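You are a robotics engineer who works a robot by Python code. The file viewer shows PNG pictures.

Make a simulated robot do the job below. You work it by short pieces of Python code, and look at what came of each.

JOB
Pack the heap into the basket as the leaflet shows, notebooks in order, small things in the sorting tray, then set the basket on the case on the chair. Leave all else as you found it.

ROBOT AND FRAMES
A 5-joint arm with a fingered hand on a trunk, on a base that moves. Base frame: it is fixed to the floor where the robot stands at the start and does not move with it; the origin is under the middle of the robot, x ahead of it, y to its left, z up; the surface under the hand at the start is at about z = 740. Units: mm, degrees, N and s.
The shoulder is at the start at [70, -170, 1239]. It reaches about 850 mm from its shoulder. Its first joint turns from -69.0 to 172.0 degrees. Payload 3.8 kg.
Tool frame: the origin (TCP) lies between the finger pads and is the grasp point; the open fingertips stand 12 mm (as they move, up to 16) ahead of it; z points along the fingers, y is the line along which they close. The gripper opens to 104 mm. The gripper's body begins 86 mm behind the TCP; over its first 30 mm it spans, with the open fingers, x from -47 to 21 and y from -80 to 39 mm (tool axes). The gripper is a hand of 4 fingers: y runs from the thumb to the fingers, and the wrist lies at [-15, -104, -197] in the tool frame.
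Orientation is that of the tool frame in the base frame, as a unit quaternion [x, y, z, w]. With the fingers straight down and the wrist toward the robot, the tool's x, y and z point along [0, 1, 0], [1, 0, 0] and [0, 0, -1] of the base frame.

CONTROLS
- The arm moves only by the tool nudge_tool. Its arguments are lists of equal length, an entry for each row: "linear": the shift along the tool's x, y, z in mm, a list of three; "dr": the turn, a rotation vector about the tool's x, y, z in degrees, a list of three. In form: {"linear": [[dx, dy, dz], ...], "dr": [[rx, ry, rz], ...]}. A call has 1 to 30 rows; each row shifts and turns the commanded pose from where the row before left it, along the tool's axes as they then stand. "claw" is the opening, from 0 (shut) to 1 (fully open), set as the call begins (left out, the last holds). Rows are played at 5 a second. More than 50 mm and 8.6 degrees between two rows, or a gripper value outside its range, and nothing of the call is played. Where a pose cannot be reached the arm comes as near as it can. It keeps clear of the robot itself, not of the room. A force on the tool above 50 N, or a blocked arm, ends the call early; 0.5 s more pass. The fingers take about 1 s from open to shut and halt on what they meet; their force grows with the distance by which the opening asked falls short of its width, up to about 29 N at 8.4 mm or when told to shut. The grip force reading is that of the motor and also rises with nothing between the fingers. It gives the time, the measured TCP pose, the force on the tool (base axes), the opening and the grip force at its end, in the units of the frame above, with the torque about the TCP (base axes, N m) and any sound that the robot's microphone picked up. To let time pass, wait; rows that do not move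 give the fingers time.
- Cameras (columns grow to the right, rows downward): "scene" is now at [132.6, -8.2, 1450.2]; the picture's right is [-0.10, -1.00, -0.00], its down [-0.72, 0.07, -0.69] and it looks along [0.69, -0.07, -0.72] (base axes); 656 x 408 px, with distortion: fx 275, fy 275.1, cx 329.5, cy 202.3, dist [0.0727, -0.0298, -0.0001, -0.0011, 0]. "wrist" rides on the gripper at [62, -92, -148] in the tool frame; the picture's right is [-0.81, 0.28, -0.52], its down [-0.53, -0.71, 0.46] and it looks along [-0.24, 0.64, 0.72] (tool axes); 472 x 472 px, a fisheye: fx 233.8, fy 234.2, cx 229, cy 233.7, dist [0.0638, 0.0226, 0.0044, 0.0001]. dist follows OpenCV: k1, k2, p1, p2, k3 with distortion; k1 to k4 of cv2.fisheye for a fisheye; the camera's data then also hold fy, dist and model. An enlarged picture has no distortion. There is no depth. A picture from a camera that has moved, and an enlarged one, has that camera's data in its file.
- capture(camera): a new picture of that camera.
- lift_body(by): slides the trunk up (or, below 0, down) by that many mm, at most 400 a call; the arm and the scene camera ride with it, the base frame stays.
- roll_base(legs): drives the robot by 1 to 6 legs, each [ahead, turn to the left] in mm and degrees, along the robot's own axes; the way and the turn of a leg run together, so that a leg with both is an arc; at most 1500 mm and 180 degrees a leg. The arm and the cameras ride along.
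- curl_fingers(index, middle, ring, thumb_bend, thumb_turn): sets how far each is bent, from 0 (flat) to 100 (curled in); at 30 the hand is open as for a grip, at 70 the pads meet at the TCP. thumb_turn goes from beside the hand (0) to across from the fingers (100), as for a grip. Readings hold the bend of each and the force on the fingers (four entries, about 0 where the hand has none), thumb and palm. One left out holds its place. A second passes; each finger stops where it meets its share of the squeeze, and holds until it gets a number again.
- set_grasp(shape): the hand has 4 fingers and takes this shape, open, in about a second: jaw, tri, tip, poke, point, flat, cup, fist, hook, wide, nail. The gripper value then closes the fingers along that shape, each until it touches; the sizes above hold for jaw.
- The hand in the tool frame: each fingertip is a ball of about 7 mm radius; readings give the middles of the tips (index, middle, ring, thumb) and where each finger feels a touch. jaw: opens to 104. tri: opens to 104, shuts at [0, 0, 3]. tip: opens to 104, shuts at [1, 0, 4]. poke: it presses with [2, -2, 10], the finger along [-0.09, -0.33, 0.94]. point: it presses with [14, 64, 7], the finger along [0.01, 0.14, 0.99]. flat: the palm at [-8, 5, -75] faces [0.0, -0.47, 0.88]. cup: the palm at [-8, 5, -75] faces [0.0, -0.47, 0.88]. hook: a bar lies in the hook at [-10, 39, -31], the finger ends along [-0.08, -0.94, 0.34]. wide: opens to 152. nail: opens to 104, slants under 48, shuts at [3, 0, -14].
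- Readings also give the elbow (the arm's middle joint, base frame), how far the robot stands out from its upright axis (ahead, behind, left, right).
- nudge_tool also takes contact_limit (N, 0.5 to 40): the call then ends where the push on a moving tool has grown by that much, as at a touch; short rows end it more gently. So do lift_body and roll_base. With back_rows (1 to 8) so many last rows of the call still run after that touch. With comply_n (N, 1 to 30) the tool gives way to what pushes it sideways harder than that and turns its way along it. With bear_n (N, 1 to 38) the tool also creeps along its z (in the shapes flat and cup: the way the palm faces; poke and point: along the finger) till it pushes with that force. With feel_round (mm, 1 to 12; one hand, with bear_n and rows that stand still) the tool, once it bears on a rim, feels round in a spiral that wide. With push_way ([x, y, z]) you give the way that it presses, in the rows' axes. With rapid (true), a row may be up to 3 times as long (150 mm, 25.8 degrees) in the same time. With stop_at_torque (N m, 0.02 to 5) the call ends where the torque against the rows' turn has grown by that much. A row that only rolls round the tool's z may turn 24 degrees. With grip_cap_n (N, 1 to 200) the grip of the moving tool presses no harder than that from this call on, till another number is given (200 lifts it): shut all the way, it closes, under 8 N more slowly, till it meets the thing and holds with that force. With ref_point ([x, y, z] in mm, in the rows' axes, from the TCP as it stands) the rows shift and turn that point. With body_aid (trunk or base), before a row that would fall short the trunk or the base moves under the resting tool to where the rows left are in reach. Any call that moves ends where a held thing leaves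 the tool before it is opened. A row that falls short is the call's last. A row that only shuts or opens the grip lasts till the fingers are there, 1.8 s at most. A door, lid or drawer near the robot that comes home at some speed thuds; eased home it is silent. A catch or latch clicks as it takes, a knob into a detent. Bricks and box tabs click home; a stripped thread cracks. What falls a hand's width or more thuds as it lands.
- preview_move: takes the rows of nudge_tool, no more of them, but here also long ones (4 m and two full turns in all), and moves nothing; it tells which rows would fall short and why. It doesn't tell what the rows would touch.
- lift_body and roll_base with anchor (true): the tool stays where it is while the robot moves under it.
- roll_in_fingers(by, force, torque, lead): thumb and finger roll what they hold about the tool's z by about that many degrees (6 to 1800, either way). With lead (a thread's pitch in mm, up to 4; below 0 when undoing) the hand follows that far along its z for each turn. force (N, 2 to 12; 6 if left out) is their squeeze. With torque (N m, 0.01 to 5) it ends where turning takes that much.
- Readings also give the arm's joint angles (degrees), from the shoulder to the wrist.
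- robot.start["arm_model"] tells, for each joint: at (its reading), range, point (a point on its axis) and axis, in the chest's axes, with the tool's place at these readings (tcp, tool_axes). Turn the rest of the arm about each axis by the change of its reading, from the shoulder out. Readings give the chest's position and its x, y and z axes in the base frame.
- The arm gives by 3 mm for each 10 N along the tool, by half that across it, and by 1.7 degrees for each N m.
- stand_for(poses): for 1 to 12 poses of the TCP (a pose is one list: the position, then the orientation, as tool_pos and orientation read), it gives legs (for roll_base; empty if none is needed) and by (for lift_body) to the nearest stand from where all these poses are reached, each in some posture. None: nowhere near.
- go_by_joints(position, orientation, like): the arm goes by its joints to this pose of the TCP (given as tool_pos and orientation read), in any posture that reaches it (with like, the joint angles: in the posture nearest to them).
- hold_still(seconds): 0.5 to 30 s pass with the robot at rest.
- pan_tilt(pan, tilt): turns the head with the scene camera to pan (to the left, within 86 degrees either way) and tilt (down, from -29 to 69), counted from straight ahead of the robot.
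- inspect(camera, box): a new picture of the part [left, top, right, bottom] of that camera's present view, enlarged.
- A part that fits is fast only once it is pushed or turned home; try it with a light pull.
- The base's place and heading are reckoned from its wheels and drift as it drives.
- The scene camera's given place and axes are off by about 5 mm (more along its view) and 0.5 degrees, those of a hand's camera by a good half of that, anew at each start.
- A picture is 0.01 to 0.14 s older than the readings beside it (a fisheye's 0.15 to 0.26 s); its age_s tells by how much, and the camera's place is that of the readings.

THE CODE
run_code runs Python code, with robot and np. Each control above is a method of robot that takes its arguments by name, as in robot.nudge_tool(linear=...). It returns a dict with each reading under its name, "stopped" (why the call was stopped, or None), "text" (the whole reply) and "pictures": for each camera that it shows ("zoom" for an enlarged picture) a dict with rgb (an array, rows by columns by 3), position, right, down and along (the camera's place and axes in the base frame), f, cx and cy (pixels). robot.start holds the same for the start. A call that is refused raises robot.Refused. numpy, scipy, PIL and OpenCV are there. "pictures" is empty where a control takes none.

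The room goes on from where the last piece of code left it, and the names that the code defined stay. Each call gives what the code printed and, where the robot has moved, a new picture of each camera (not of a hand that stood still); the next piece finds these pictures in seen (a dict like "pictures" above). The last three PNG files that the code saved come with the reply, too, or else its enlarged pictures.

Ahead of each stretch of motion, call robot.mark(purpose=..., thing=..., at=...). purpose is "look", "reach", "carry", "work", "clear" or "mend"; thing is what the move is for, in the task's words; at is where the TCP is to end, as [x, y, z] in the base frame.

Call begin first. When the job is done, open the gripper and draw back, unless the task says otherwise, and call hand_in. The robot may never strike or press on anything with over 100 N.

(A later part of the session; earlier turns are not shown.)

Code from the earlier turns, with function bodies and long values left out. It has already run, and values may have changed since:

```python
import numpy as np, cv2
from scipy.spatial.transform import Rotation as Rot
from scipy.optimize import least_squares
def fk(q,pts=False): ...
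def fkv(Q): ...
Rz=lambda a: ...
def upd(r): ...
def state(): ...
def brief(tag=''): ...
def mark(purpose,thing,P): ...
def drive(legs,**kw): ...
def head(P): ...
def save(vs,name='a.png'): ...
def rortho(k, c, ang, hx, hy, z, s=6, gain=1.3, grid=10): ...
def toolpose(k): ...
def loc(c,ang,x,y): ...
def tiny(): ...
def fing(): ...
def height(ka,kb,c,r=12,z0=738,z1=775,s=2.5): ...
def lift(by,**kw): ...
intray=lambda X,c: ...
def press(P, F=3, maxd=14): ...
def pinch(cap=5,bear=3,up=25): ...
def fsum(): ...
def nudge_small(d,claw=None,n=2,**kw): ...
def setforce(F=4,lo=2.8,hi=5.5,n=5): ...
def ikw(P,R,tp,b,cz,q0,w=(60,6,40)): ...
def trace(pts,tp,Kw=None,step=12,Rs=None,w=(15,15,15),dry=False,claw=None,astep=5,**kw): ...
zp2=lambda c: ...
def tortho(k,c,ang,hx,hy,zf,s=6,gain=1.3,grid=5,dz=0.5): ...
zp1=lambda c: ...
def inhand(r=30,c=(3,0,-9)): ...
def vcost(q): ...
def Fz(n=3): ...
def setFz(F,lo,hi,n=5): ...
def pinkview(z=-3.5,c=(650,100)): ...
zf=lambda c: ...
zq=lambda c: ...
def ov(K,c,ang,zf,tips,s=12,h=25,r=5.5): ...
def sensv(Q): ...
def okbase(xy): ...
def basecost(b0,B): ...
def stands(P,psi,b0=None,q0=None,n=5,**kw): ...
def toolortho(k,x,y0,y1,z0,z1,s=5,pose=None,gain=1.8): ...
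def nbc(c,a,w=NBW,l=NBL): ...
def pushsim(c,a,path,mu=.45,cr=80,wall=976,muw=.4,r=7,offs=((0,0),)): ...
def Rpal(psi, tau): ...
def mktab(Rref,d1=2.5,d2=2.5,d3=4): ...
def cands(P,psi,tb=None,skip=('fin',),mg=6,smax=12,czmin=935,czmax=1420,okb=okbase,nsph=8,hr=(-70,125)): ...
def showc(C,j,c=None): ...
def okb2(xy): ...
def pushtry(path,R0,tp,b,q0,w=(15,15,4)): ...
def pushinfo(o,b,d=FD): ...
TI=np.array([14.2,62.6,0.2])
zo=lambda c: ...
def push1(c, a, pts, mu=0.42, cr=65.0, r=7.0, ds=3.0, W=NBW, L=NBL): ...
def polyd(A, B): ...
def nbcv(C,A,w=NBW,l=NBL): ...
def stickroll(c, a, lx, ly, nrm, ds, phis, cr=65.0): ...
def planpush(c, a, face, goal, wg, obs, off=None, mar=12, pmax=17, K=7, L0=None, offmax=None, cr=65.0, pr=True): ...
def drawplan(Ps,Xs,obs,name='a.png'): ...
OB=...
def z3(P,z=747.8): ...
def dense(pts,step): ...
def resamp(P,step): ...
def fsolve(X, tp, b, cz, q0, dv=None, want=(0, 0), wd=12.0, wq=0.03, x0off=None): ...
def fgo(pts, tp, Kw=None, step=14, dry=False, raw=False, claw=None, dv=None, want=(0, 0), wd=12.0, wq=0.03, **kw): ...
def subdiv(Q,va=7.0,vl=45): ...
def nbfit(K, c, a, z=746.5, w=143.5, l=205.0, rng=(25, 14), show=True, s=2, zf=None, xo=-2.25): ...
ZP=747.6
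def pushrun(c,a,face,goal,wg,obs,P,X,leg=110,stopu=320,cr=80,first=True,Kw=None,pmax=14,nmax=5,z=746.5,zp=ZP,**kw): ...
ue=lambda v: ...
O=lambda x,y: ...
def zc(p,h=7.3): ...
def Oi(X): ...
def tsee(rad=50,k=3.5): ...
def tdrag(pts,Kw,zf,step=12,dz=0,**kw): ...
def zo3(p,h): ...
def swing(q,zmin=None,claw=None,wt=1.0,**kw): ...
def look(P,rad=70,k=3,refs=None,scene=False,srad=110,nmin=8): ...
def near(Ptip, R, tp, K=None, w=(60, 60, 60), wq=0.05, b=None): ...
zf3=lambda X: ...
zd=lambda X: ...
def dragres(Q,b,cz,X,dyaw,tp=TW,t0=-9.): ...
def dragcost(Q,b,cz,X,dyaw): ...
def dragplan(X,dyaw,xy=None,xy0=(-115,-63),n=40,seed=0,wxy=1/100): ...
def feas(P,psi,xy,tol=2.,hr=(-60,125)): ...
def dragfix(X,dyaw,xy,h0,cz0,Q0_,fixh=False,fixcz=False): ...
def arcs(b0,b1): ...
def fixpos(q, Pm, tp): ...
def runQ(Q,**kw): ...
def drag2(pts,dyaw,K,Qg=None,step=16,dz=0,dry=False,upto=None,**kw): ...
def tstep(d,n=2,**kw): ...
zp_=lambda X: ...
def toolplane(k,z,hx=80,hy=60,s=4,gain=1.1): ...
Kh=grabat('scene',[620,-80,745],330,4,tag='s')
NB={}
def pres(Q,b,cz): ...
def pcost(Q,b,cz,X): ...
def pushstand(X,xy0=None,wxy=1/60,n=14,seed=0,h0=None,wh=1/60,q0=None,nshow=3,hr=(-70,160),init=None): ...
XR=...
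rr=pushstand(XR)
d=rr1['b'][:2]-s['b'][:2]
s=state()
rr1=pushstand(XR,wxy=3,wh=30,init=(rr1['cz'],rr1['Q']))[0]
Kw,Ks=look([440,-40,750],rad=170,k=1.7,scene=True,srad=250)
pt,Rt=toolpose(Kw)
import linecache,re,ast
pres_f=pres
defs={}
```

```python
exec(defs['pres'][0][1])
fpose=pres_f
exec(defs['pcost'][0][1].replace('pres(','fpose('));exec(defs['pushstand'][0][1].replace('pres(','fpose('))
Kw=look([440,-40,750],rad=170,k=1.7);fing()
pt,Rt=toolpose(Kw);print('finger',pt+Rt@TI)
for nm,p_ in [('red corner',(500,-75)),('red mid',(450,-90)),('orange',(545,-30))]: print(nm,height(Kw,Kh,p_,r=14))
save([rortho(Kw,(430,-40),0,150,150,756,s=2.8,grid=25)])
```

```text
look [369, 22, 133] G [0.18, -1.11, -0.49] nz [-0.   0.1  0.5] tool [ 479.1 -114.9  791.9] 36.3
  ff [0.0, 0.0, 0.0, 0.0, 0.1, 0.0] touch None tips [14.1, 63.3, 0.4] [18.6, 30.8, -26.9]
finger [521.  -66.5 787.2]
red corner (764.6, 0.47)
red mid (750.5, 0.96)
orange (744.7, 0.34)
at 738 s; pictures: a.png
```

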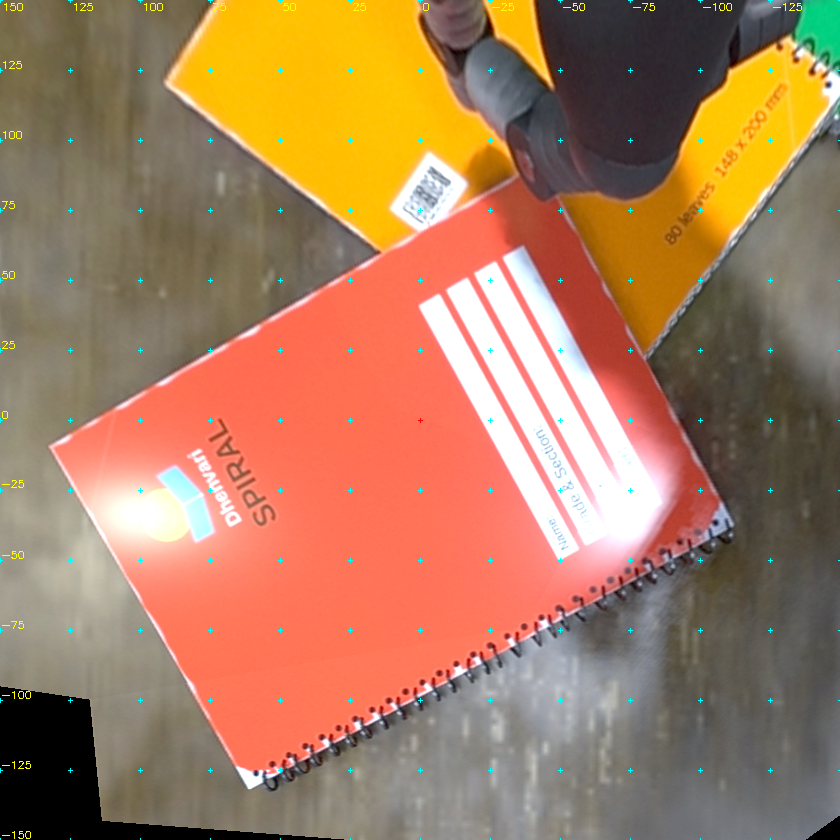

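```python
def follow(X,K,step=16,dry=False,ahead=None,tp=None,pr=True,**kw):
    # fingertip through true desk points X, finger upright, yaw free
    s=state();C=Rz(s['b'][2]);o=np.array([s['b'][0],s['b'][1],s['cz']]);pm,Rm=fk(s['q']);xm=C@(pm+Rm@TI)+o
    xs=s['p']+s['R']@TI
    if K is None: xt=xs
    else:
        pt,Rt=toolpose(K);xt=pt+Rt@TI
    off=xm-xt;off[2]=(xm[2]-(xt[2]+xs[2])/2)*.5
    X=np.vstack([xm,np.array(X,float)+off]);L=np.r_[0,np.cumsum(np.linalg.norm(np.diff(X,axis=0),axis=1))]
    nk=max(2,int(np.ceil(L[-1]/45))+1);Lk=np.linspace(0,L[-1],nk);I=lambda t,L_,A:np.array([np.interp(t,L_,A[:,j]) for j in range(A.shape[1])]).T
    Xk=I(Lk,L,X);Xa=Xk if ahead is None else np.vstack([Xk,np.array(ahead,float)+off])
    q=s['q'];G0=[]
    for x in Xa[1:]:
        qp=q;q=least_squares(lambda q:np.r_[pcost(q[None],s['b'],s['cz'],x[None]),(q-qp)/30],q,max_nfev=20).x;G0.append(q)
    Q=np.vstack([s['q'],least_squares(lambda x:pcost(np.vstack([s['q'],x.reshape(-1,5)]),s['b'],s['cz'],Xa),np.ravel(G0),max_nfev=20).x.reshape(-1,5)])[:nk]
    W,inc,yaw,low,Pj,p=fpose(Q,s['b'],s['cz'])
    # time by arc length, yaw and joint change; corners of X are kept
    Ld=np.unique(np.r_[Lk,L]);Xd=I(Ld,L,X);Qd=I(Ld,Lk,Q);Rd=fkv(Qd)[1];da=np.degrees(Rot.from_matrix(Rd[:-1].transpose(0,2,1)@Rd[1:]).magnitude())
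    dX=np.diff(Xd,axis=0);T=np.r_[0,np.cumsum(np.maximum(np.maximum(np.linalg.norm(dX*[1,1,2],axis=1)/step,da/5.5),np.abs(np.diff(Qd,axis=0)).max(1)/7)+1e-6)]
    n=max(2,int(np.ceil(T[-1]+1.2)));w=np.ones(n)
    if n>=4: w[[0,-1]]=.5;w[[1,-2]]=.9
    t=np.cumsum(w)/w.sum()*T[-1];Qr=np.array([fixpos(q,C.T@(x-o),TI) for q,x in zip(I(t,T,Qd),I(t,T,Xd))])
    if pr: print('follow rows',n,'yaw',np.round(yaw).astype(int),'inc',np.round(np.hypot(*inc.T)).astype(int),'err %.1f'%abs(W-Xk).max(),'low %.0f'%(low-Xk[:,2]).min(),'q1',np.round(Qr[-1]))
    assert abs(W-Xk).max()<2
    if not dry: r=runQ(Qr,**kw);s=state();print('  at',np.round(s['p']+s['R']@TI,1),r['stopped'],'F',r['force'],'ff',r['finger forces'][0],r.get('sound',''))
    return Qr
def see(c,a,face,z=746.5,rad=150):
    Kw=look(np.r_[c,z],rad=rad,k=1.6);pt,Rt=toolpose(Kw);f=pt+Rt@TI
    c,a=nbfit(Kw,np.array(c,float),a,z=z);l=Rz(-(a+face))[:2,:2]@(f[:2]-c);print('   finger',np.round(f,1),'local',np.round(l,1));return Kw,c,a,f,l
c,a=nbfit(Kw,*NB['red'],z=753,show=False)
GR=np.array([350,78,-315.]);WG=np.array([.15,.15,1])
Pp,Xp,off=planpush(c,a,180,GR,WG,[OB['pink']],L0=2.2,cr=80,off=-80,pmax=13)
print(np.round(Pp[:10]).tolist())
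mark('work','red notebook',[400,-180,755])
lift(1422-state()['cz']+12)
Kw=look([440,-40,750],rad=120,k=1.7);tiny()
```

```text
nbfit [406.8 -30.7] -151.5 score 0.56
cost 3.0 off -80.0 end [ 342.   83. -315.] phi [ 11.  11.  11.   9.   3.  -6. -10. -11.] clear [56]
[[516.0, -62.0], [509.0, -75.0], [500.0, -86.0], [491.0, -97.0], [480.0, -108.0], [469.0, -117.0], [457.0, -125.0], [445.0, -132.0], [432.0, -139.0], [418.0, -144.0]]
look [186, 0, 26] G [0.3, -0.96, -0.5] nz [ 0.2  0.1 -1.8] tool [ 479.8 -115.2  775.1] 36.3
at 738 s; pictures: scene, wrist, a.png
```

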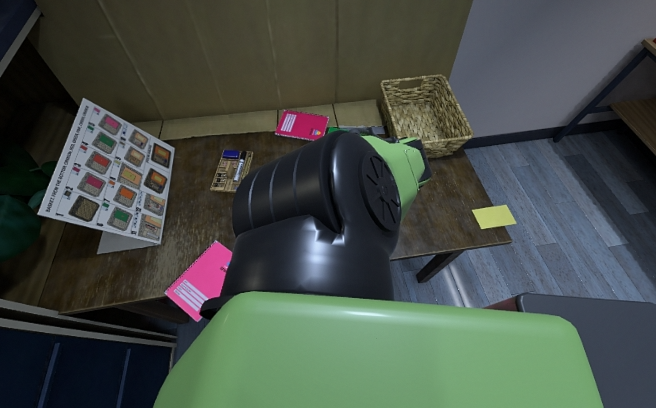

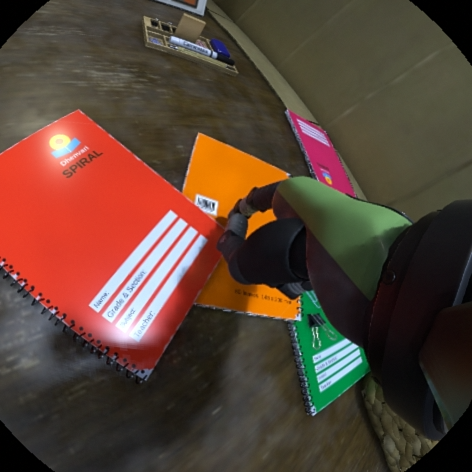

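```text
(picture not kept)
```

```python
zz=np.linspace(760,756,8)
X=np.vstack([[521,-57,765],[519,-57,760.3],np.c_[Pp[:8],zz]])
follow(X,Kw,step=15,ahead=z3(Pp[12::6],ZP))
Kw,c,a,f,l=see(Xp[7,:2],Xp[7,2],180,z=750);print(Xp[7])
```

```text
follow rows 11 yaw [36 34 36 42] inc [5 3 1 1] err 0.0 low 23 q1 [-43.  37.  34.  28.  64.]
  at [ 442.8 -130.5  754.6] None F [0.1, -0.4, -0.8] ff 0.4 
look [383, 54, 212] G [0.65, -0.45, -0.53] nz [ 1.   0.8 -0.1] tool [ 408.4 -182.5  766.5] 41.6
nbfit [365.5 -67.2] -173.9 score 0.39
   finger [ 445.2 -130.8  756.6] local [ 72.4 -71.8]
[ 370.7  -46.1 -184.6]
at 741 s; pictures: scene, wrist, a.png
```

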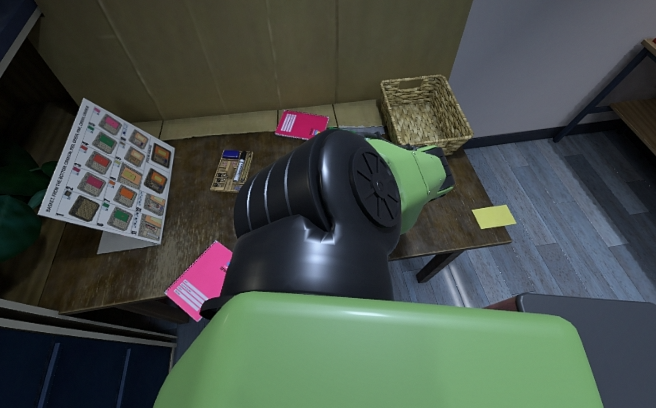

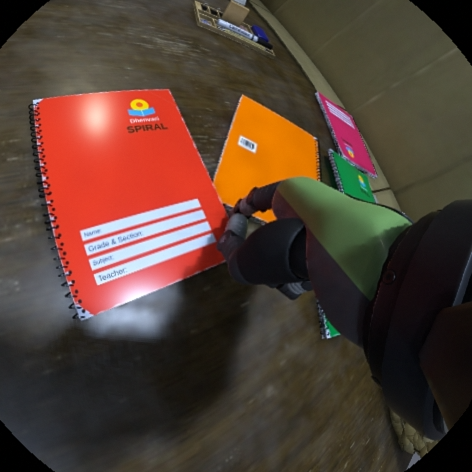

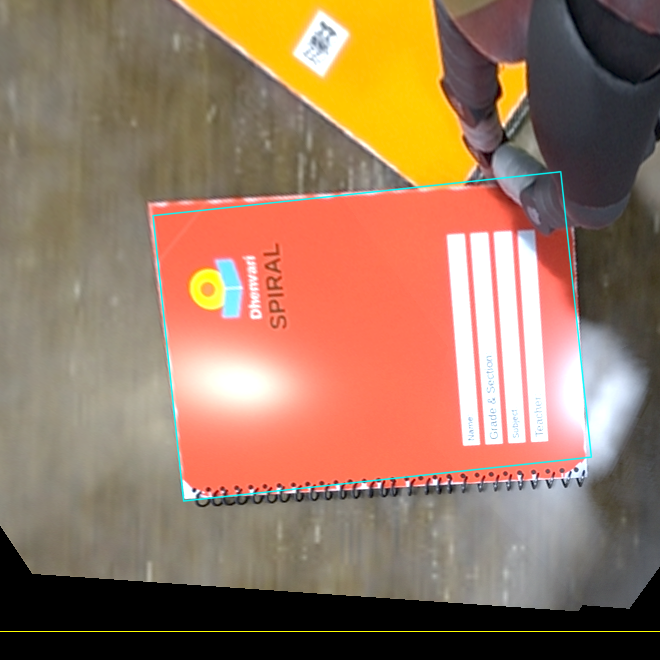

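```python
c,a=np.array([364.,-68]),-177.
GR=np.array([335,60,-315.])
Pp,Xp,off=planpush(c,a,180,GR,WG,[OB['pink']],L0=2.0,cr=80,off=-84,pmax=14)
print(np.round(Pp[::4]).tolist(),np.round(Xp[::4]).tolist())
n=12
X=np.vstack([[Pp[0,0]+3,Pp[0,1]+5,749],z3(Pp[:n+1],ZP)])
follow(X,Kw,step=16,ahead=z3(Pp[n+6::7],ZP))
Kw,c,a,f,l=see(Xp[n,:2],Xp[n,2],180);print(Xp[n])
```

```text
cost 1.5 off -84.0 end [ 330.   61. -315.] phi [  9.   9.   6.   0.  -6. -10. -11. -11.] clear [67]
[[449.0, -148.0], [404.0, -170.0], [354.0, -178.0], [306.0, -172.0], [264.0, -152.0], [232.0, -122.0], [211.0, -87.0], [199.0, -49.0], [196.0, -11.0], [201.0, 27.0], [214.0, 64.0]] [[364.0, -68.0, -177.0], [345.0, -69.0, -193.0], [326.0, -65.0, -210.0], [309.0, -55.0, -226.0], [297.0, -40.0, -241.0], [291.0, -22.0, -254.0], [291.0, -2.0, -267.0], [295.0, 17.0, -279.0], [304.0, 34.0, -291.0], [316.0, 49.0, -303.0], [330.0, 61.0, -315.0]]
follow rows 13 yaw [42 39 45 53 62] inc [1 2 2 2 1] err 0.0 low 25 q1 [-50.  28.  35.  40.  40.]
  at [ 304.1 -171.4  748.4] None F [0.4, -0.6, 0.5] ff 0.3 
look [509, 169, 354] G [0.5, -0.76, -0.53] nz [-0.6 -0.9  1. ] tool [ 288.4 -232.9  758.8] 61.8
nbfit [280.2 -62.3] -212.4 score 0.64
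   finger [ 305.  -171.9  748.1] local [ 79.6 -79.2]
[ 309.5  -54.9 -225.7]
at 744 s; pictures: scene, wrist, a.png
```

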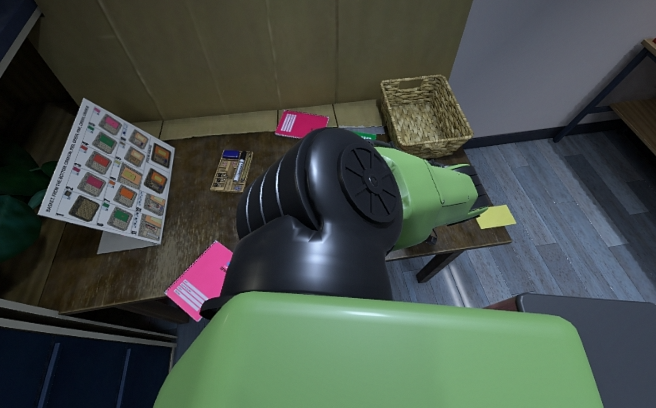

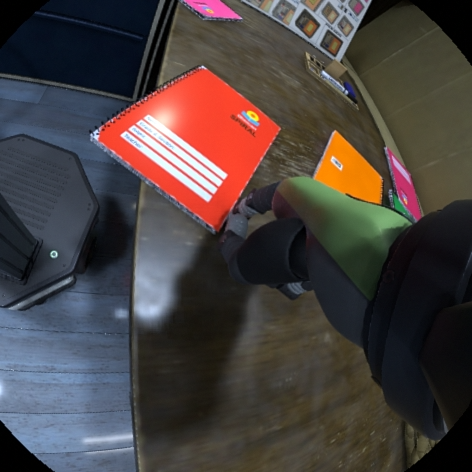

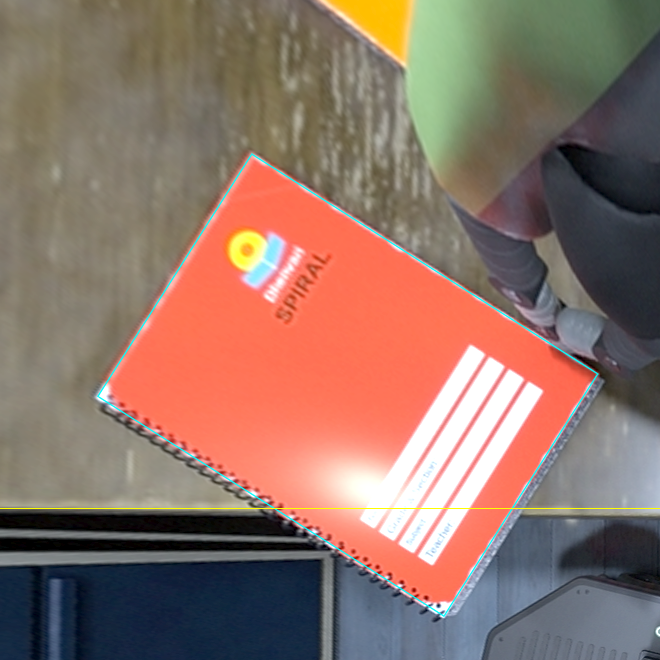

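```python
c,a=np.array([280.2,-62.3]),147.6
GR=np.array([256,-335,32.]);WG=np.array([.5,.04,.35])
Pp,Xp,off=planpush(c,a,0,GR,WG,[OB['orange']],L0=2.8,cr=105,offmax=88,pmax=17)
print(np.round(Pp[::4]).tolist(),np.round(Xp[::4]).tolist())
XX=z3(Pp[::8],ZP);s=state()
r_=pushstand(XX,wxy=3,wh=1/20,init=(s['cz'],np.tile(s['q'],(len(XX),1))))
r_=pushstand(XX,wxy=3,wh=30,init=(s['cz'],np.tile(s['q'],(len(XX),1))))
drawplan([Pp],[Xp],[OB[k] for k in('orange','gA','gB','pink','tray','crim')])
```

```text
cost 943.1 off -88.0 end [289. -67. 143.] phi [9. 9. 9. 9. 8. 6. 5. 4.] clear [61]
[[259.0, 55.0], [261.0, 55.0], [263.0, 55.0], [265.0, 55.0], [266.0, 55.0], [268.0, 54.0], [270.0, 54.0], [272.0, 54.0], [274.0, 53.0], [275.0, 53.0], [277.0, 52.0]] [[280.0, -62.0, 148.0], [281.0, -63.0, 147.0], [282.0, -63.0, 147.0], [283.0, -63.0, 146.0], [284.0, -64.0, 146.0], [284.0, -64.0, 145.0], [285.0, -65.0, 145.0], [286.0, -65.0, 144.0], [287.0, -66.0, 144.0], [288.0, -66.0, 143.0], [289.0, -67.0, 143.0]]
c0.3 b [-117.   14.   74.] cz1420 q0 [-51.  28.  87.  -8.  37.] q1 [-51.  30.  86. -10.  40.] yaw [64 63 62 62 61 61] inc [1 0 0 0 0 0] r 362 err 0.0
c0.3 b [-117.   14.   76.] cz1420 q0 [-52.  29.  84.  -4.  36.] q1 [-52.  31.  84.  -5.  40.] yaw [68 67 67 66 66 66] inc [1 0 0 0 0 0] r 367 err 0.0
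at 744 s; pictures: a.png
```

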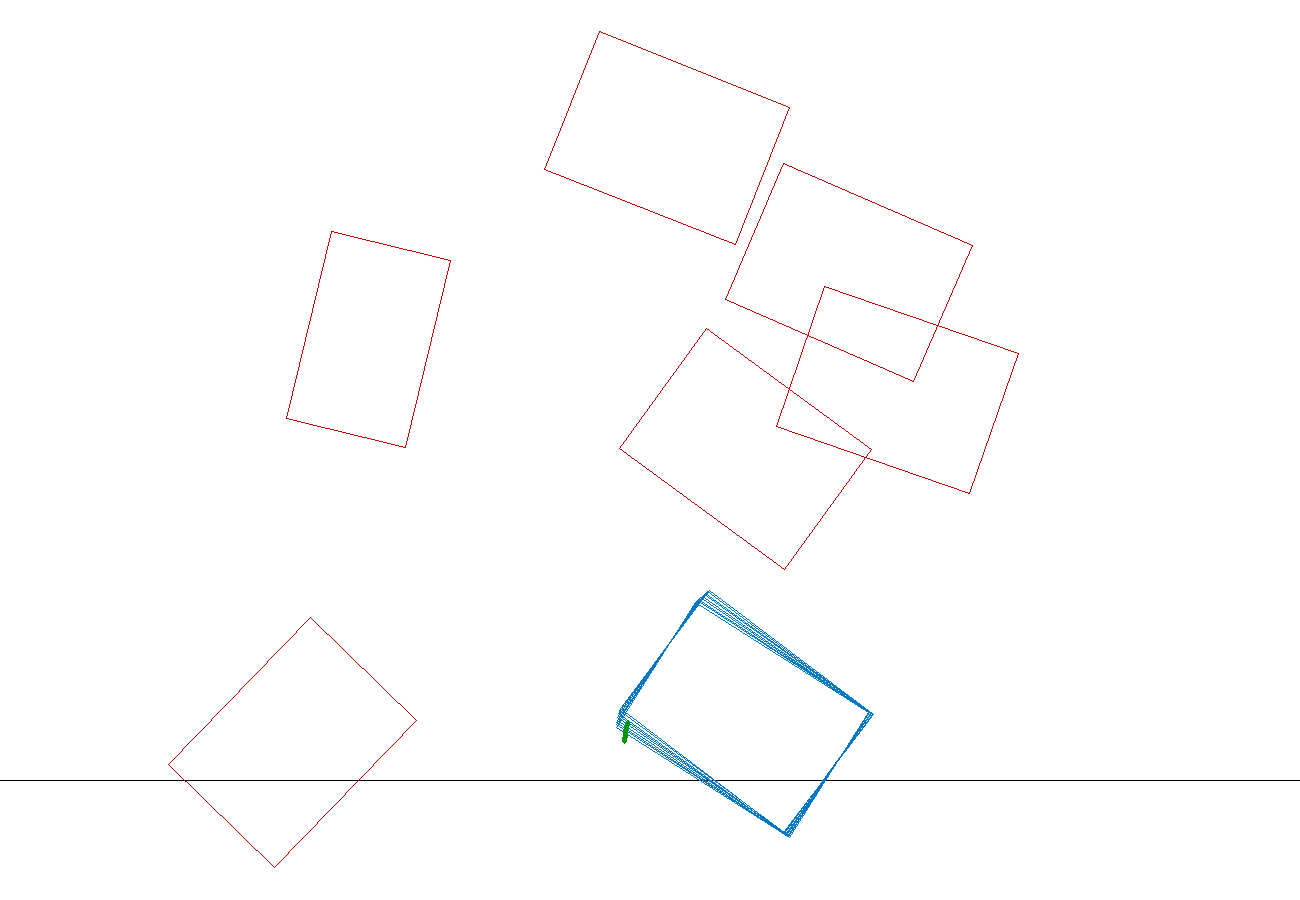

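```python
res=[]
for o_,obs in [(-88,[]),(-88,[OB['orange']])]:
    Pp,Xp,off=planpush(c,a,0,GR,np.array([.15,.03,.3]),obs,L0=3.2,cr=105,off=o_,pmax=20,mar=6)
    print(np.round(Xp[::4]).tolist(),np.round(polyd(nbcv(Xp[::4,:2],Xp[::4,2]),OB['orange'])));res.append((Pp,Xp))
drawplan([r[0] for r in res[1:]],[r[1] for r in res[1:]],[OB[k] for k in('orange','gA','gB','pink','tray','crim')])
```

```text
cost 1.5 off -88.0 end [ 256. -314.   32.] phi [-11. -12. -12. -11.  -9.  -7.  -4.  -1.] clear []
[[280.0, -62.0, 148.0], [299.0, -84.0, 137.0], [313.0, -109.0, 126.0], [323.0, -136.0, 115.0], [327.0, -165.0, 105.0], [327.0, -194.0, 94.0], [321.0, -222.0, 82.0], [312.0, -249.0, 70.0], [297.0, -274.0, 58.0], [279.0, -296.0, 45.0], [256.0, -314.0, 32.0]] [ 76.  32.  -5.   9.  13.  11.  45.  87. 134. 169. 185.]
cost 11.1 off -88.0 end [ 254. -343.   32.] phi [-19. -19. -19. -17. -13.  -8.  -2.   2.] clear [-1]
[[280.0, -62.0, 148.0], [297.0, -88.0, 138.0], [310.0, -117.0, 129.0], [318.0, -147.0, 119.0], [322.0, -177.0, 109.0], [321.0, -208.0, 99.0], [316.0, -239.0, 87.0], [307.0, -269.0, 75.0], [295.0, -297.0, 61.0], [277.0, -323.0, 46.0], [254.0, -343.0, 32.0]] [ 76.  34.  -1.  16.  24.  24.  58. 100. 150. 190. 202.]
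at 744 s; pictures: a.png
```

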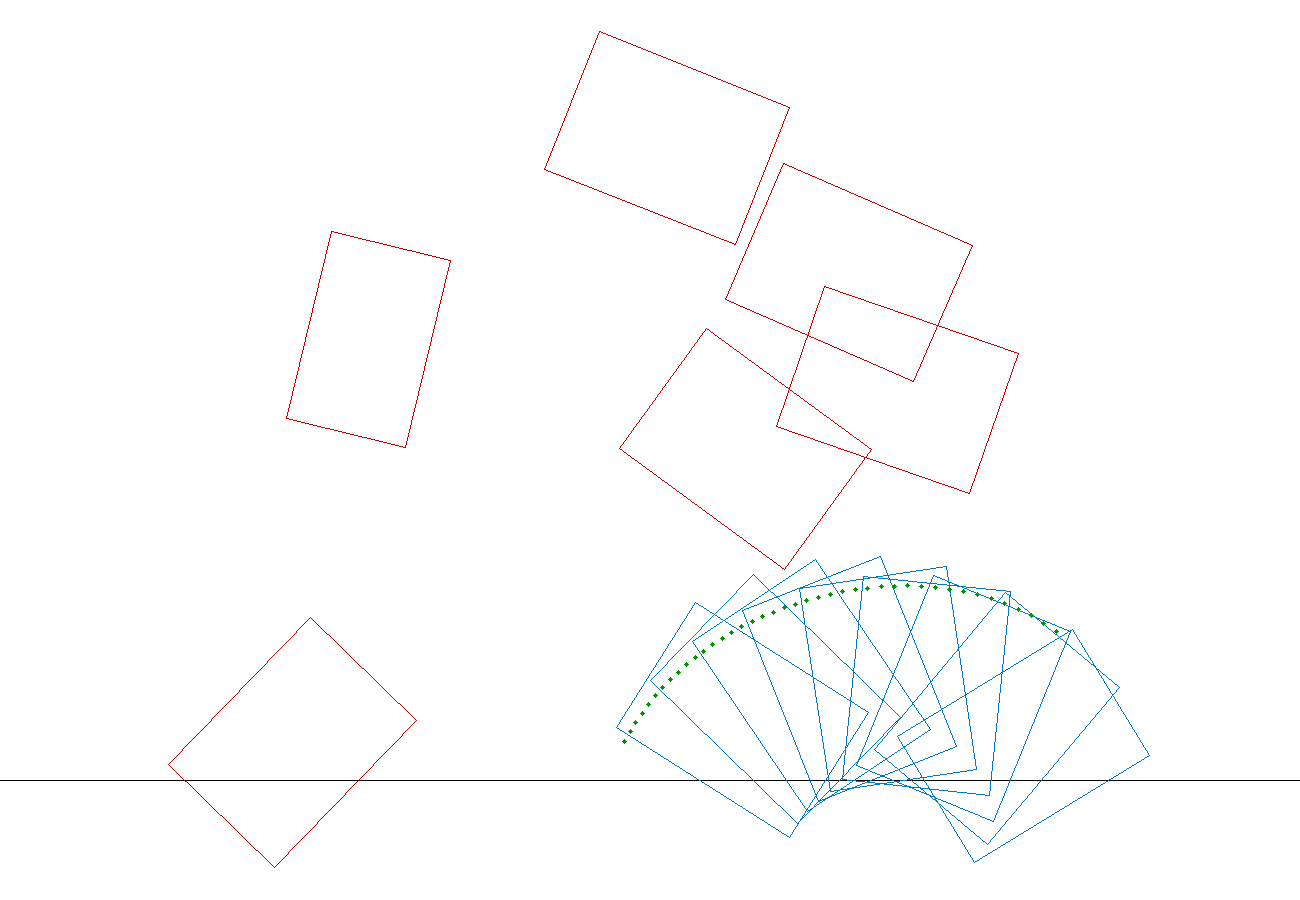

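```python
Pp,Xp=res[1];n=7
st=loc(Pp[0],a,9,0)
X=np.vstack([[309,-176,752],[308,-170,764],[300,-140,770],np.r_[st+[6,-30],770],np.r_[st,764],np.r_[st,ZP+1],z3(Pp[:n+1],ZP)])
follow(X[:5],Kw,step=32)
Kw=look(np.r_[c,746.5],rad=150,k=1.6)
follow(X[5:],Kw,step=15,ahead=z3(Pp[n+6::8],ZP))
Kw,c,a,f,l=see(Xp[n,:2],Xp[n,2],0);print(Xp[n])
```

```text
follow rows 11 yaw [62 70 74 76 77 75 71] inc [2 1 4 6 6 5 3] err 0.0 low 21 q1 [-52.  29.  84.  -0.  33.]
  at [251.7  59.7 763.4] None F [-0.5, 0.9, -0.9] ff 0.0 
look [191, 99, 114] G [0.43, -0.57, -0.53] nz [-0.4  0.6 -0.1] tool [244.8  -3.8 769.4] 71.2
follow rows 9 yaw [71 66 64 63] inc [3 1 1 1] err 0.0 low 23 q1 [-50.  33.  70.   8.  44.]
  at [320.4   8.8 747.7] None F [-0.5, 0.6, -0.4] ff 0.2 
look [243, 21, 105] G [0.34, -0.7, -0.51] nz [-0.3 -0.1  0. ] tool [304.6 -52.5 755.1] 62.4
nbfit [ 306.3 -105.5] 126.4 score 0.65
   finger [320.8   9.  746.9] local [ 83.5 -79.7]
[ 307.2 -109.3  131.1]
at 749 s; pictures: scene, wrist, a.png
```

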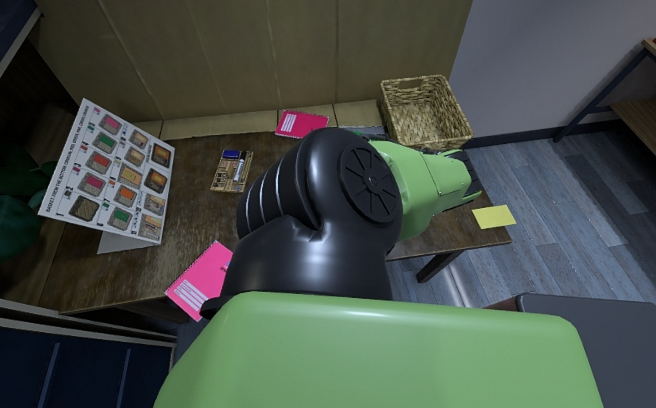

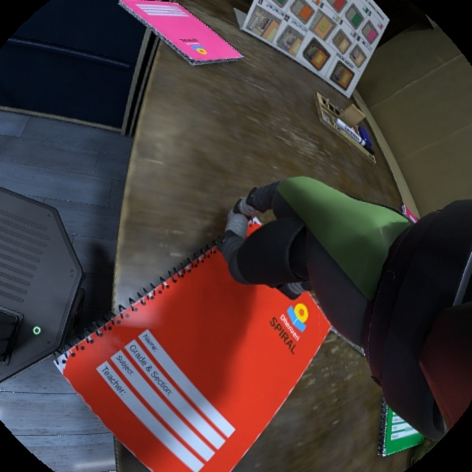

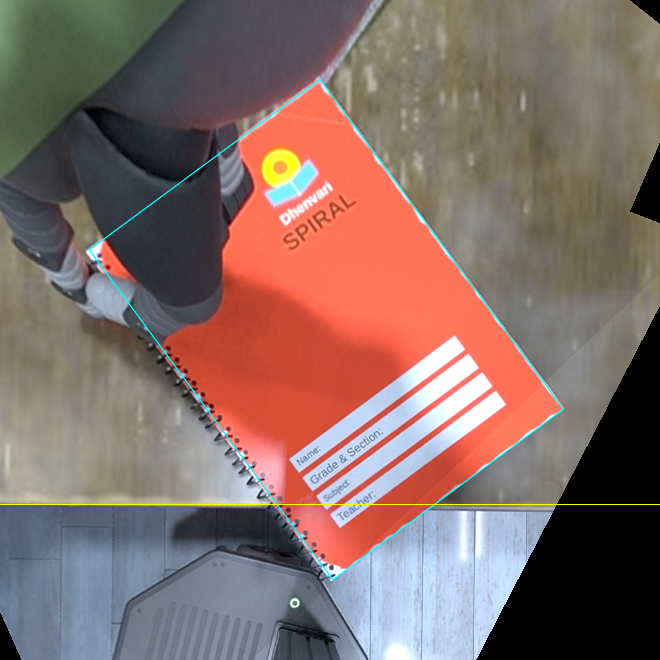

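```python
def leg(c,a,face,goal,wg,f,l,Kw,length=110,cr=92,pmax=15,obs=[],umin=262,z=746.5,zp=ZP,L0=None,step=17,see_=True):
    P,X,off=planpush(c,a,face,np.array(goal,float),np.array(wg,float),obs,off=l[1],pmax=pmax,cr=cr,L0=L0,mar=8)
    P=P+(f[:2]-P[0]);L=np.r_[0,np.cumsum(np.hypot(*np.diff(P,axis=0).T))];n=min(len(P)-1,int(np.searchsorted(L,length)))
    if X[:n+1,0].min()<umin: n=max(1,int(np.argmax(X[:,0]<umin)))
    follow(z3(P[1:n+1],zp),Kw,step=step,ahead=z3(P[n+6::10],zp) if n+6<len(P) else None)
    Kw,c,a,f,l=see(X[n,:2],X[n,2],face,z=z);print('   pred',np.round(X[n],1));return Kw,c,a,f,l
Kw,c,a,f,l=leg(c,a,0,GR,[.15,.02,.3],f,l,Kw,length=120,L0=2.6)
```

```text
cost 1.4 off -79.7 end [ 256. -276.   32.] phi [-8. -8. -8. -8. -7. -6. -5. -3.] clear []
follow rows 9 yaw [62 60 57 52] inc [1 1 0 0] err 0.0 low 24 q1 [-46.  35.  45.  25.  55.]
  at [394.6 -88.  747.8] None F [-0.8, 0.2, 0.2] ff 0.3 
look [228, 48, 79] G [0.39, -0.56, -0.5] nz [ 0.5  1.2 -0.2] tool [ 367.2 -145.8  756.4] 52.5
nbfit [ 323.9 -176.6] 94.5 score 0.72
   finger [393.6 -87.9 747.8] local [ 83.  -76.5]
   pred [ 320.6 -176.8   92.1]
at 751 s; pictures: scene, wrist, a.png
```

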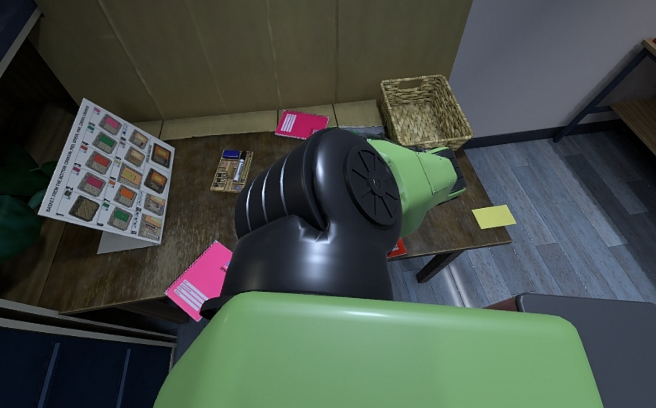

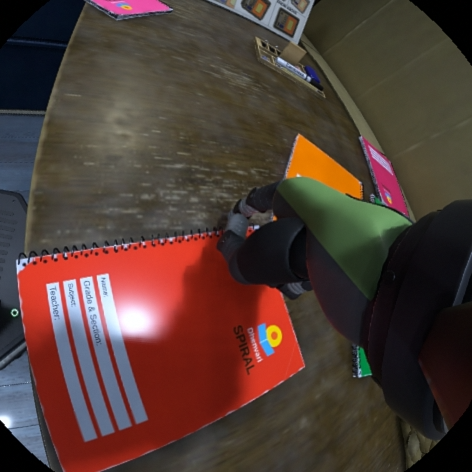

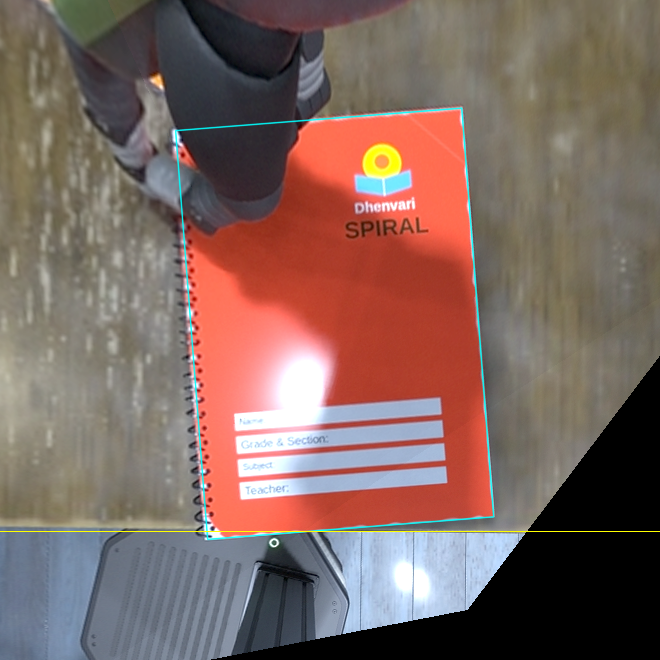

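```python
GR=np.array([244,-290,30.])
Kw,c,a,f,l=leg(c,a,0,GR,[.3,.01,.3],f,l,Kw,length=150,L0=1.5,cr=94,umin=272)
```

```text
cost 0.5 off -76.5 end [ 244. -292.   30.] phi [-5. -6. -6. -7. -7. -7. -7. -7.] clear []
follow rows 11 yaw [52 48 41 33 25] inc [1 0 1 3 5] err 0.0 low 24 q1 [-40.  31.  14.  36.  73.]
  at [ 401.3 -238.8  747.1] None F [0.2, 0.2, -0.3] ff 0.3 
look [100, 125, 0] G [0.22, -0.75, -0.51] nz [-1.4 -1.4  0.1] tool [ 349.6 -278.4  761.8] 24.3
nbfit [ 290.6 -265.7] 55.3 score 0.73
   finger [ 399.3 -240.4  747.1] local [ 82.7 -75. ]
   pred [ 289.4 -260.2   53.8]
at 754 s; pictures: scene, wrist, a.png
```

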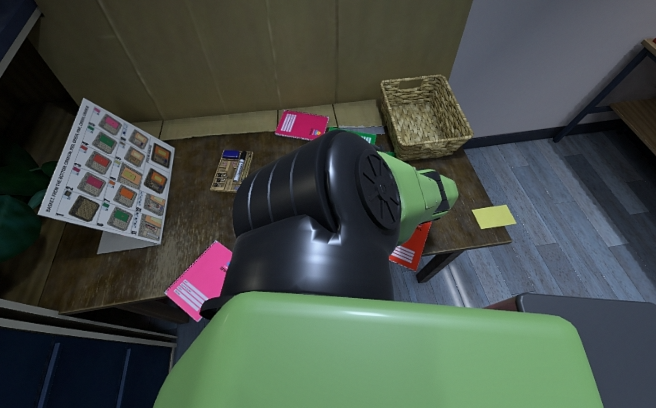

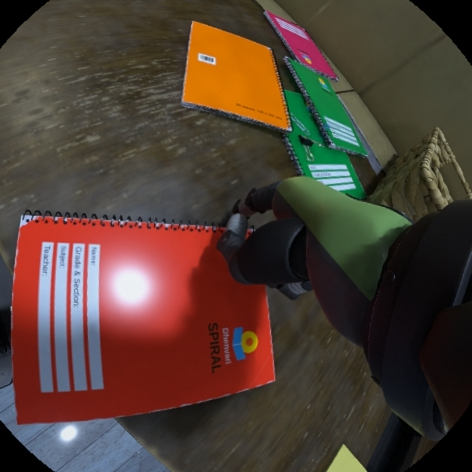

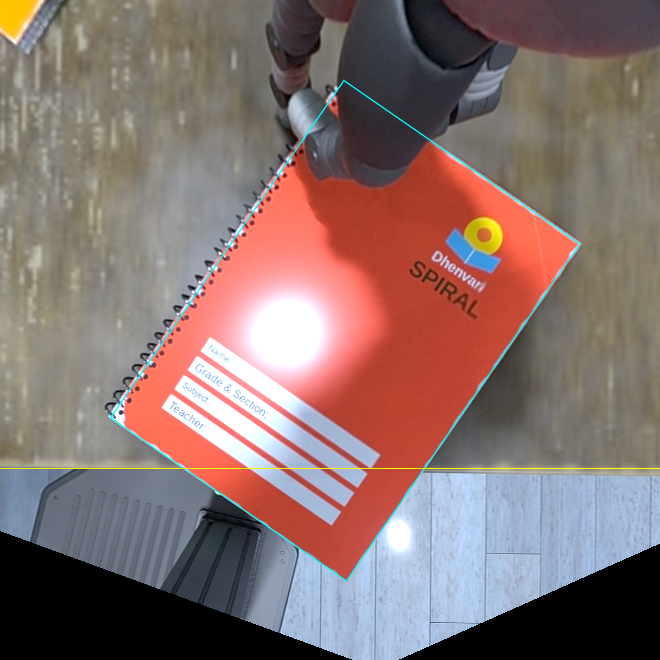

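```python
Kw,c,a,f,l=leg(c,a,0,GR,[.3,.01,.3],f,l,Kw,length=150,L0=.6,cr=88,umin=249,step=13)
```

```text
cost 0.4 off -75.0 end [ 245. -297.   29.] phi [-7. -8. -8. -8. -8. -8. -8. -8.] clear []
follow rows 8 yaw [24 14  5] inc [ 5  8 10] err 0.0 low 27 q1 [-44.  27.  14.  31.  90.]
  at [ 357.8 -316.8  746.4] None F [0.6, -0.2, 0.0] ff 0.1 
look [221, 81, 0] G [0.05, -0.86, -0.5] nz [-1.4 -0.6  0.1] tool [ 298.4 -337.9  767.4] 5.0
nbfit [ 246.6 -295.9] 30.7 score 0.73
   finger [ 356.3 -318.6  747.5] local [ 82.7 -75.6]
   pred [ 248.5 -295.3   30.8]
at 756 s; pictures: scene, wrist, a.png
```

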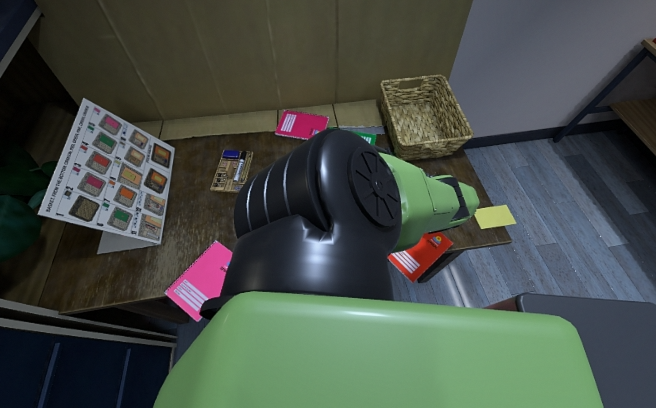

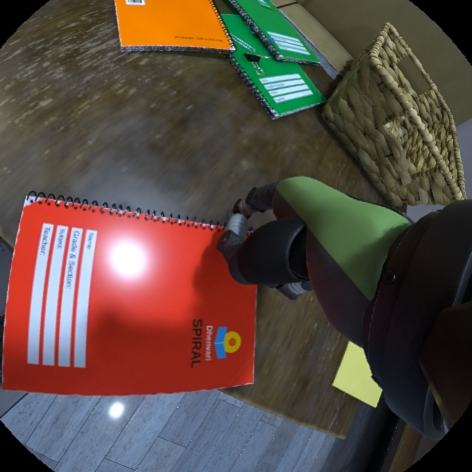

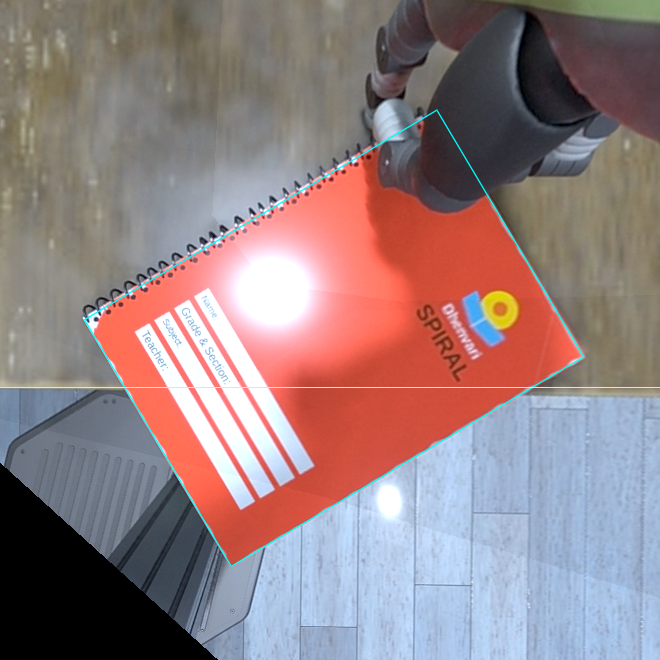

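```python
NB['red']=(c,a);OB['red']=nbc(c,a)
co,ao=nbfit(Kw,*NB['orange'],zf=lambda X:np.clip(747+.075*((X[0]-553)*.809-(X[1]-55)*.588),746,760),show=False)
GO=np.array([246,-52,14.])
Po,Xo,off=planpush(co,ao,0,GO,np.array([.3,.1,.2]),[],cr=95,L0=3.2)
print(np.round(Po[::8]).tolist(),np.round(Xo[::8]).tolist(),np.round(polyd(nbcv(Xo[::4,:2],Xo[::4,2]),OB['red'])))
ro=pushstand(z3(Po[::10],ZP),wxy=3,wh=1/25,n=10)
```

```text
numpy/_core/fromnumeric.py:3860: RuntimeWarning: Mean of empty slice.
  return _methods._mean(a, axis=axis, dtype=dtype,
numpy/_core/_methods.py:144: RuntimeWarning: invalid value encountered in scalar divide
  ret = ret.dtype.type(ret / rcount)
numpy/_core/_methods.py:136: RuntimeWarning: invalid value encountered in divide
  ret = um.true_divide(
nbfit [526.  -90.6] -50.2 score nan
cost 1.4 off 44.5 end [246. -51.  15.] phi [ 3.  5.  6.  8.  9. 10. 10. 10.] clear []
[[612.0, -124.0], [571.0, -64.0], [515.0, -19.0], [450.0, 7.0], [382.0, 17.0], [313.0, 13.0]] [[526.0, -91.0, -50.0], [479.0, -53.0, -35.0], [423.0, -31.0, -22.0], [363.0, -24.0, -9.0], [303.0, -31.0, 3.0], [246.0, -51.0, 15.0]] [158. 143. 126. 107.  88.  72.  58.  45.  34.  24.  16.]
c1.9 b [-118.   14.   74.] cz1403 q0 [-25.  43.  30.  -4.  96.] q1 [-55.  37.  81.   2.  48.] yaw [-4 17 35 51 62] inc [10  5  2  1  2] r 419 err 0.0
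c2.4 b [-118.   14.   55.] cz1415 q0 [  1.  36.  35. -31.  81.] q1 [-39.  25.  94. -33.  49.] yaw [-26 -14   0  15  26] inc [8 5 2 0 2] r 384 err 0.0
c2.6 b [-118.   14.   66.] cz1326 q0 [-44.  56.  61. -12. 103.] q1 [-55.  41. 118. -55.  86.] yaw [ 5 13 17 16 14] inc [9 6 3 2 7] r 377 err 0.0
at 756 s; pictures: none, as the robot has not moved
```

```python
co,ao=NB['orange']
Po,Xo,off=planpush(co,ao,0,GO,np.array([.3,.1,.2]),[],cr=95,L0=3.2)
print(np.round(Po[::8]).tolist(),np.round(Xo[::8]).tolist())
st=loc(Po[0],ao,10,0);XX=z3(np.vstack([st,Po[10::10]]),ZP);s=state()
ro=pushstand(XX,wxy=3,wh=30,init=(1395,ro[0]['Q']))[0]
mark('reach','orange notebook',np.r_[st,ZP])
f0=s['p']+s['R']@TI
follow([np.r_[loc(f0,a,5,0),752],np.r_[loc(f0,a,8,0),775]],Kw,step=25)
swing(ro['Q'][0],zmin=775);brief();s=state();print(s['p']+s['R']@TI)
Kw=look([590,-90,750],rad=150,k=1.7);pt,Rt=toolpose(Kw);print('finger',pt+Rt@TI)
zor=lambda X:np.clip(747+.07*((X[0]-553)*.809-(X[1]-55)*.588),746,758)
co,ao=nbfit(Kw,co,ao,zf=zor)
```

```text
cost 1.4 off 33.9 end [246. -51.  15.] phi [3. 4. 5. 6. 7. 8. 9. 8.] clear []
[[636.0, -86.0], [582.0, -40.0], [519.0, -8.0], [452.0, 8.0], [384.0, 10.0], [316.0, 2.0]] [[551.0, -66.0, -36.0], [494.0, -37.0, -24.0], [433.0, -22.0, -14.0], [369.0, -21.0, -4.0], [306.0, -31.0, 5.0], [246.0, -51.0, 15.0]]
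c3.0 b [-118.   14.   76.] cz1392 q0 [-19.  43.  22.  -5.  96.] q1 [-56.  38.  70.  21.  41.] yaw [-6 24 45 63 74] inc [12  6  2  2  7] r 437 err 0.0
follow rows 4 yaw [ 5 16] inc [10  9] err 0.0 low 27 q1 [-47.  29.  14.  39.  84.]
  at [ 366.  -311.1  773.8] None F [-0.1, -0.2, -1.2] ff 0.0 
rows 11 z 787..800 tilt max 17 clear (44, 'desk', 12)
 stop: None p [579.4 -98.2 786.5] yaw -6.0 z [ 3.8 -2.6] b [-117.8   13.8   76.4] cz 1434.4 q [-19.4  43.3  23.5  -5.7  96. ] F [0.4, 0.6, 0.6] w 95.8 gf 0.1 
[643.  -90.6 790.2]
look [57, 1, 0] G [0.07, -0.92, -0.49] nz [ 0.3 -0.2 -0.7] tool [579.6 -98.6 785.5] -5.8
finger [643.3 -90.8 789.1]
nbfit [554.9 -67.6] -37.8 score 0.73
at 760 s; pictures: scene, wrist, a.png
```

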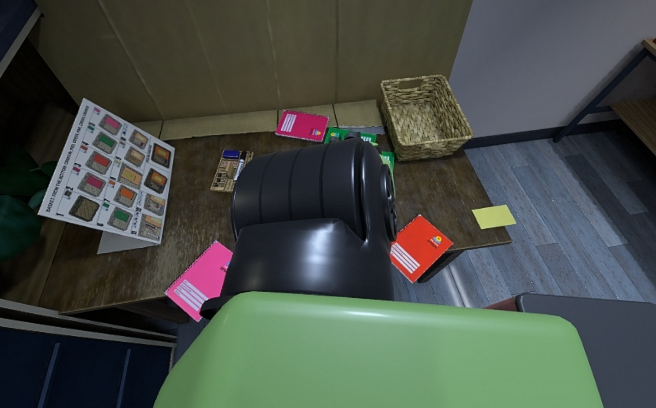

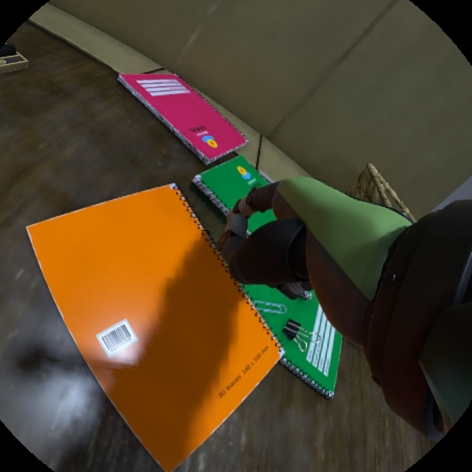

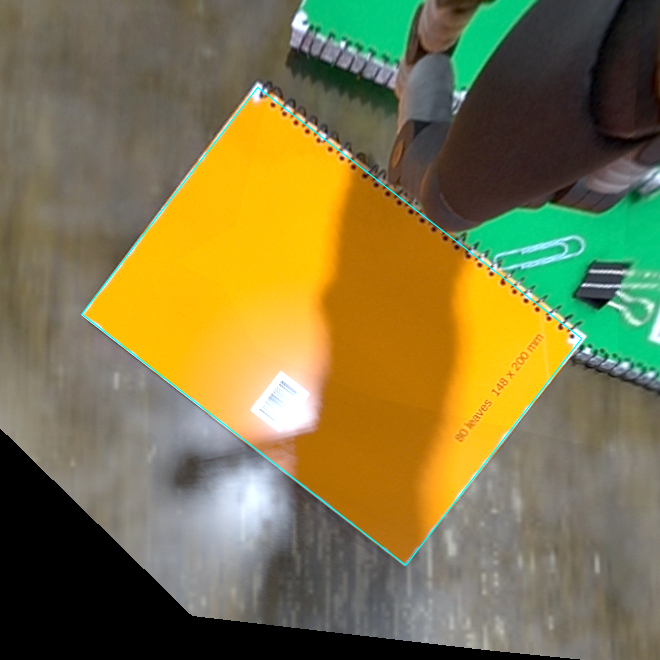

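```python
Po,Xo,off=planpush(co,ao,0,GO,np.array([.3,.1,.2]),[],cr=95,L0=3.2,off=36)
st=loc(Po[0],ao,10,0)
follow([np.r_[st,786]],Kw);s=state();lift(ZP+.3-(s['p']+s['R']@TI)[2],contact_limit=3);brief();fing()
Kw=look([590,-90,750],rad=120,k=1.7);pt,Rt=toolpose(Kw);print('finger',pt+Rt@TI)
mark('work','orange notebook',[300,-60,755])
n=10;follow(z3(np.vstack([loc(Po[0],ao,2,0),Po[1:n+1]]),ZP),Kw,step=14,ahead=z3(Po[n+6::10],ZP))
Kw,c,a,f,l=see(Xo[n,:2],Xo[n,2],0);print(Xo[n])
```

```text
cost 1.5 off 36.0 end [246. -51.  15.] phi [5. 6. 7. 8. 8. 9. 9. 9.] clear []
follow rows 3 yaw [ -6 -15] inc [12 13] err 0.0 low 17 q1 [-11.  42.  15.  -8.  99.]
  at [648.9 -93.9 784.4] None F [-0.4, 0.0, 0.9] ff 0.0 
 stop: None p [584.6 -92.  744.4] yaw -15.4 z [ 4.6 -2. ] b [-118.1   16.    76.4] cz 1396.4 q [-12.8  42.3  17.4  -9.5  99.6] F [0.0, -0.6, -0.1] w 95.8 gf 0.1 
  ff [0.0, 0.0, 0.1, 0.1, 0.0, 0.0] touch None tips [14.2, 61.9, 0.1] [18.6, 30.8, -26.9]
look [13, 4, 0] G [0.15, -1.03, -0.5] nz [ 0.6 -1.2 -0.1] tool [584.6 -92.3 743.5] -15.3
finger [648.5 -95.1 748.2]
follow rows 9 yaw [-15   0  10  19] inc [13 10  7  5] err 0.0 low 17 q1 [-37.  45.  47.  -0.  88.]
  at [570.2 -32.5 746.9] None F [0.1, -0.2, 0.6] ff 0.4 
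look [160, 0, 67] G [0.23, -1.07, -0.51] nz [ 0.7 -1.1  0.7] tool [516.6 -67.3 750.9] 19.1
nbfit [481.6 -35.4] -22.8 score 0.69
   finger [571.  -33.4 747.7] local [81.6 36.5]
[482.  -34.4 -23.5]
at 766 s; pictures: scene, wrist, a.png
```

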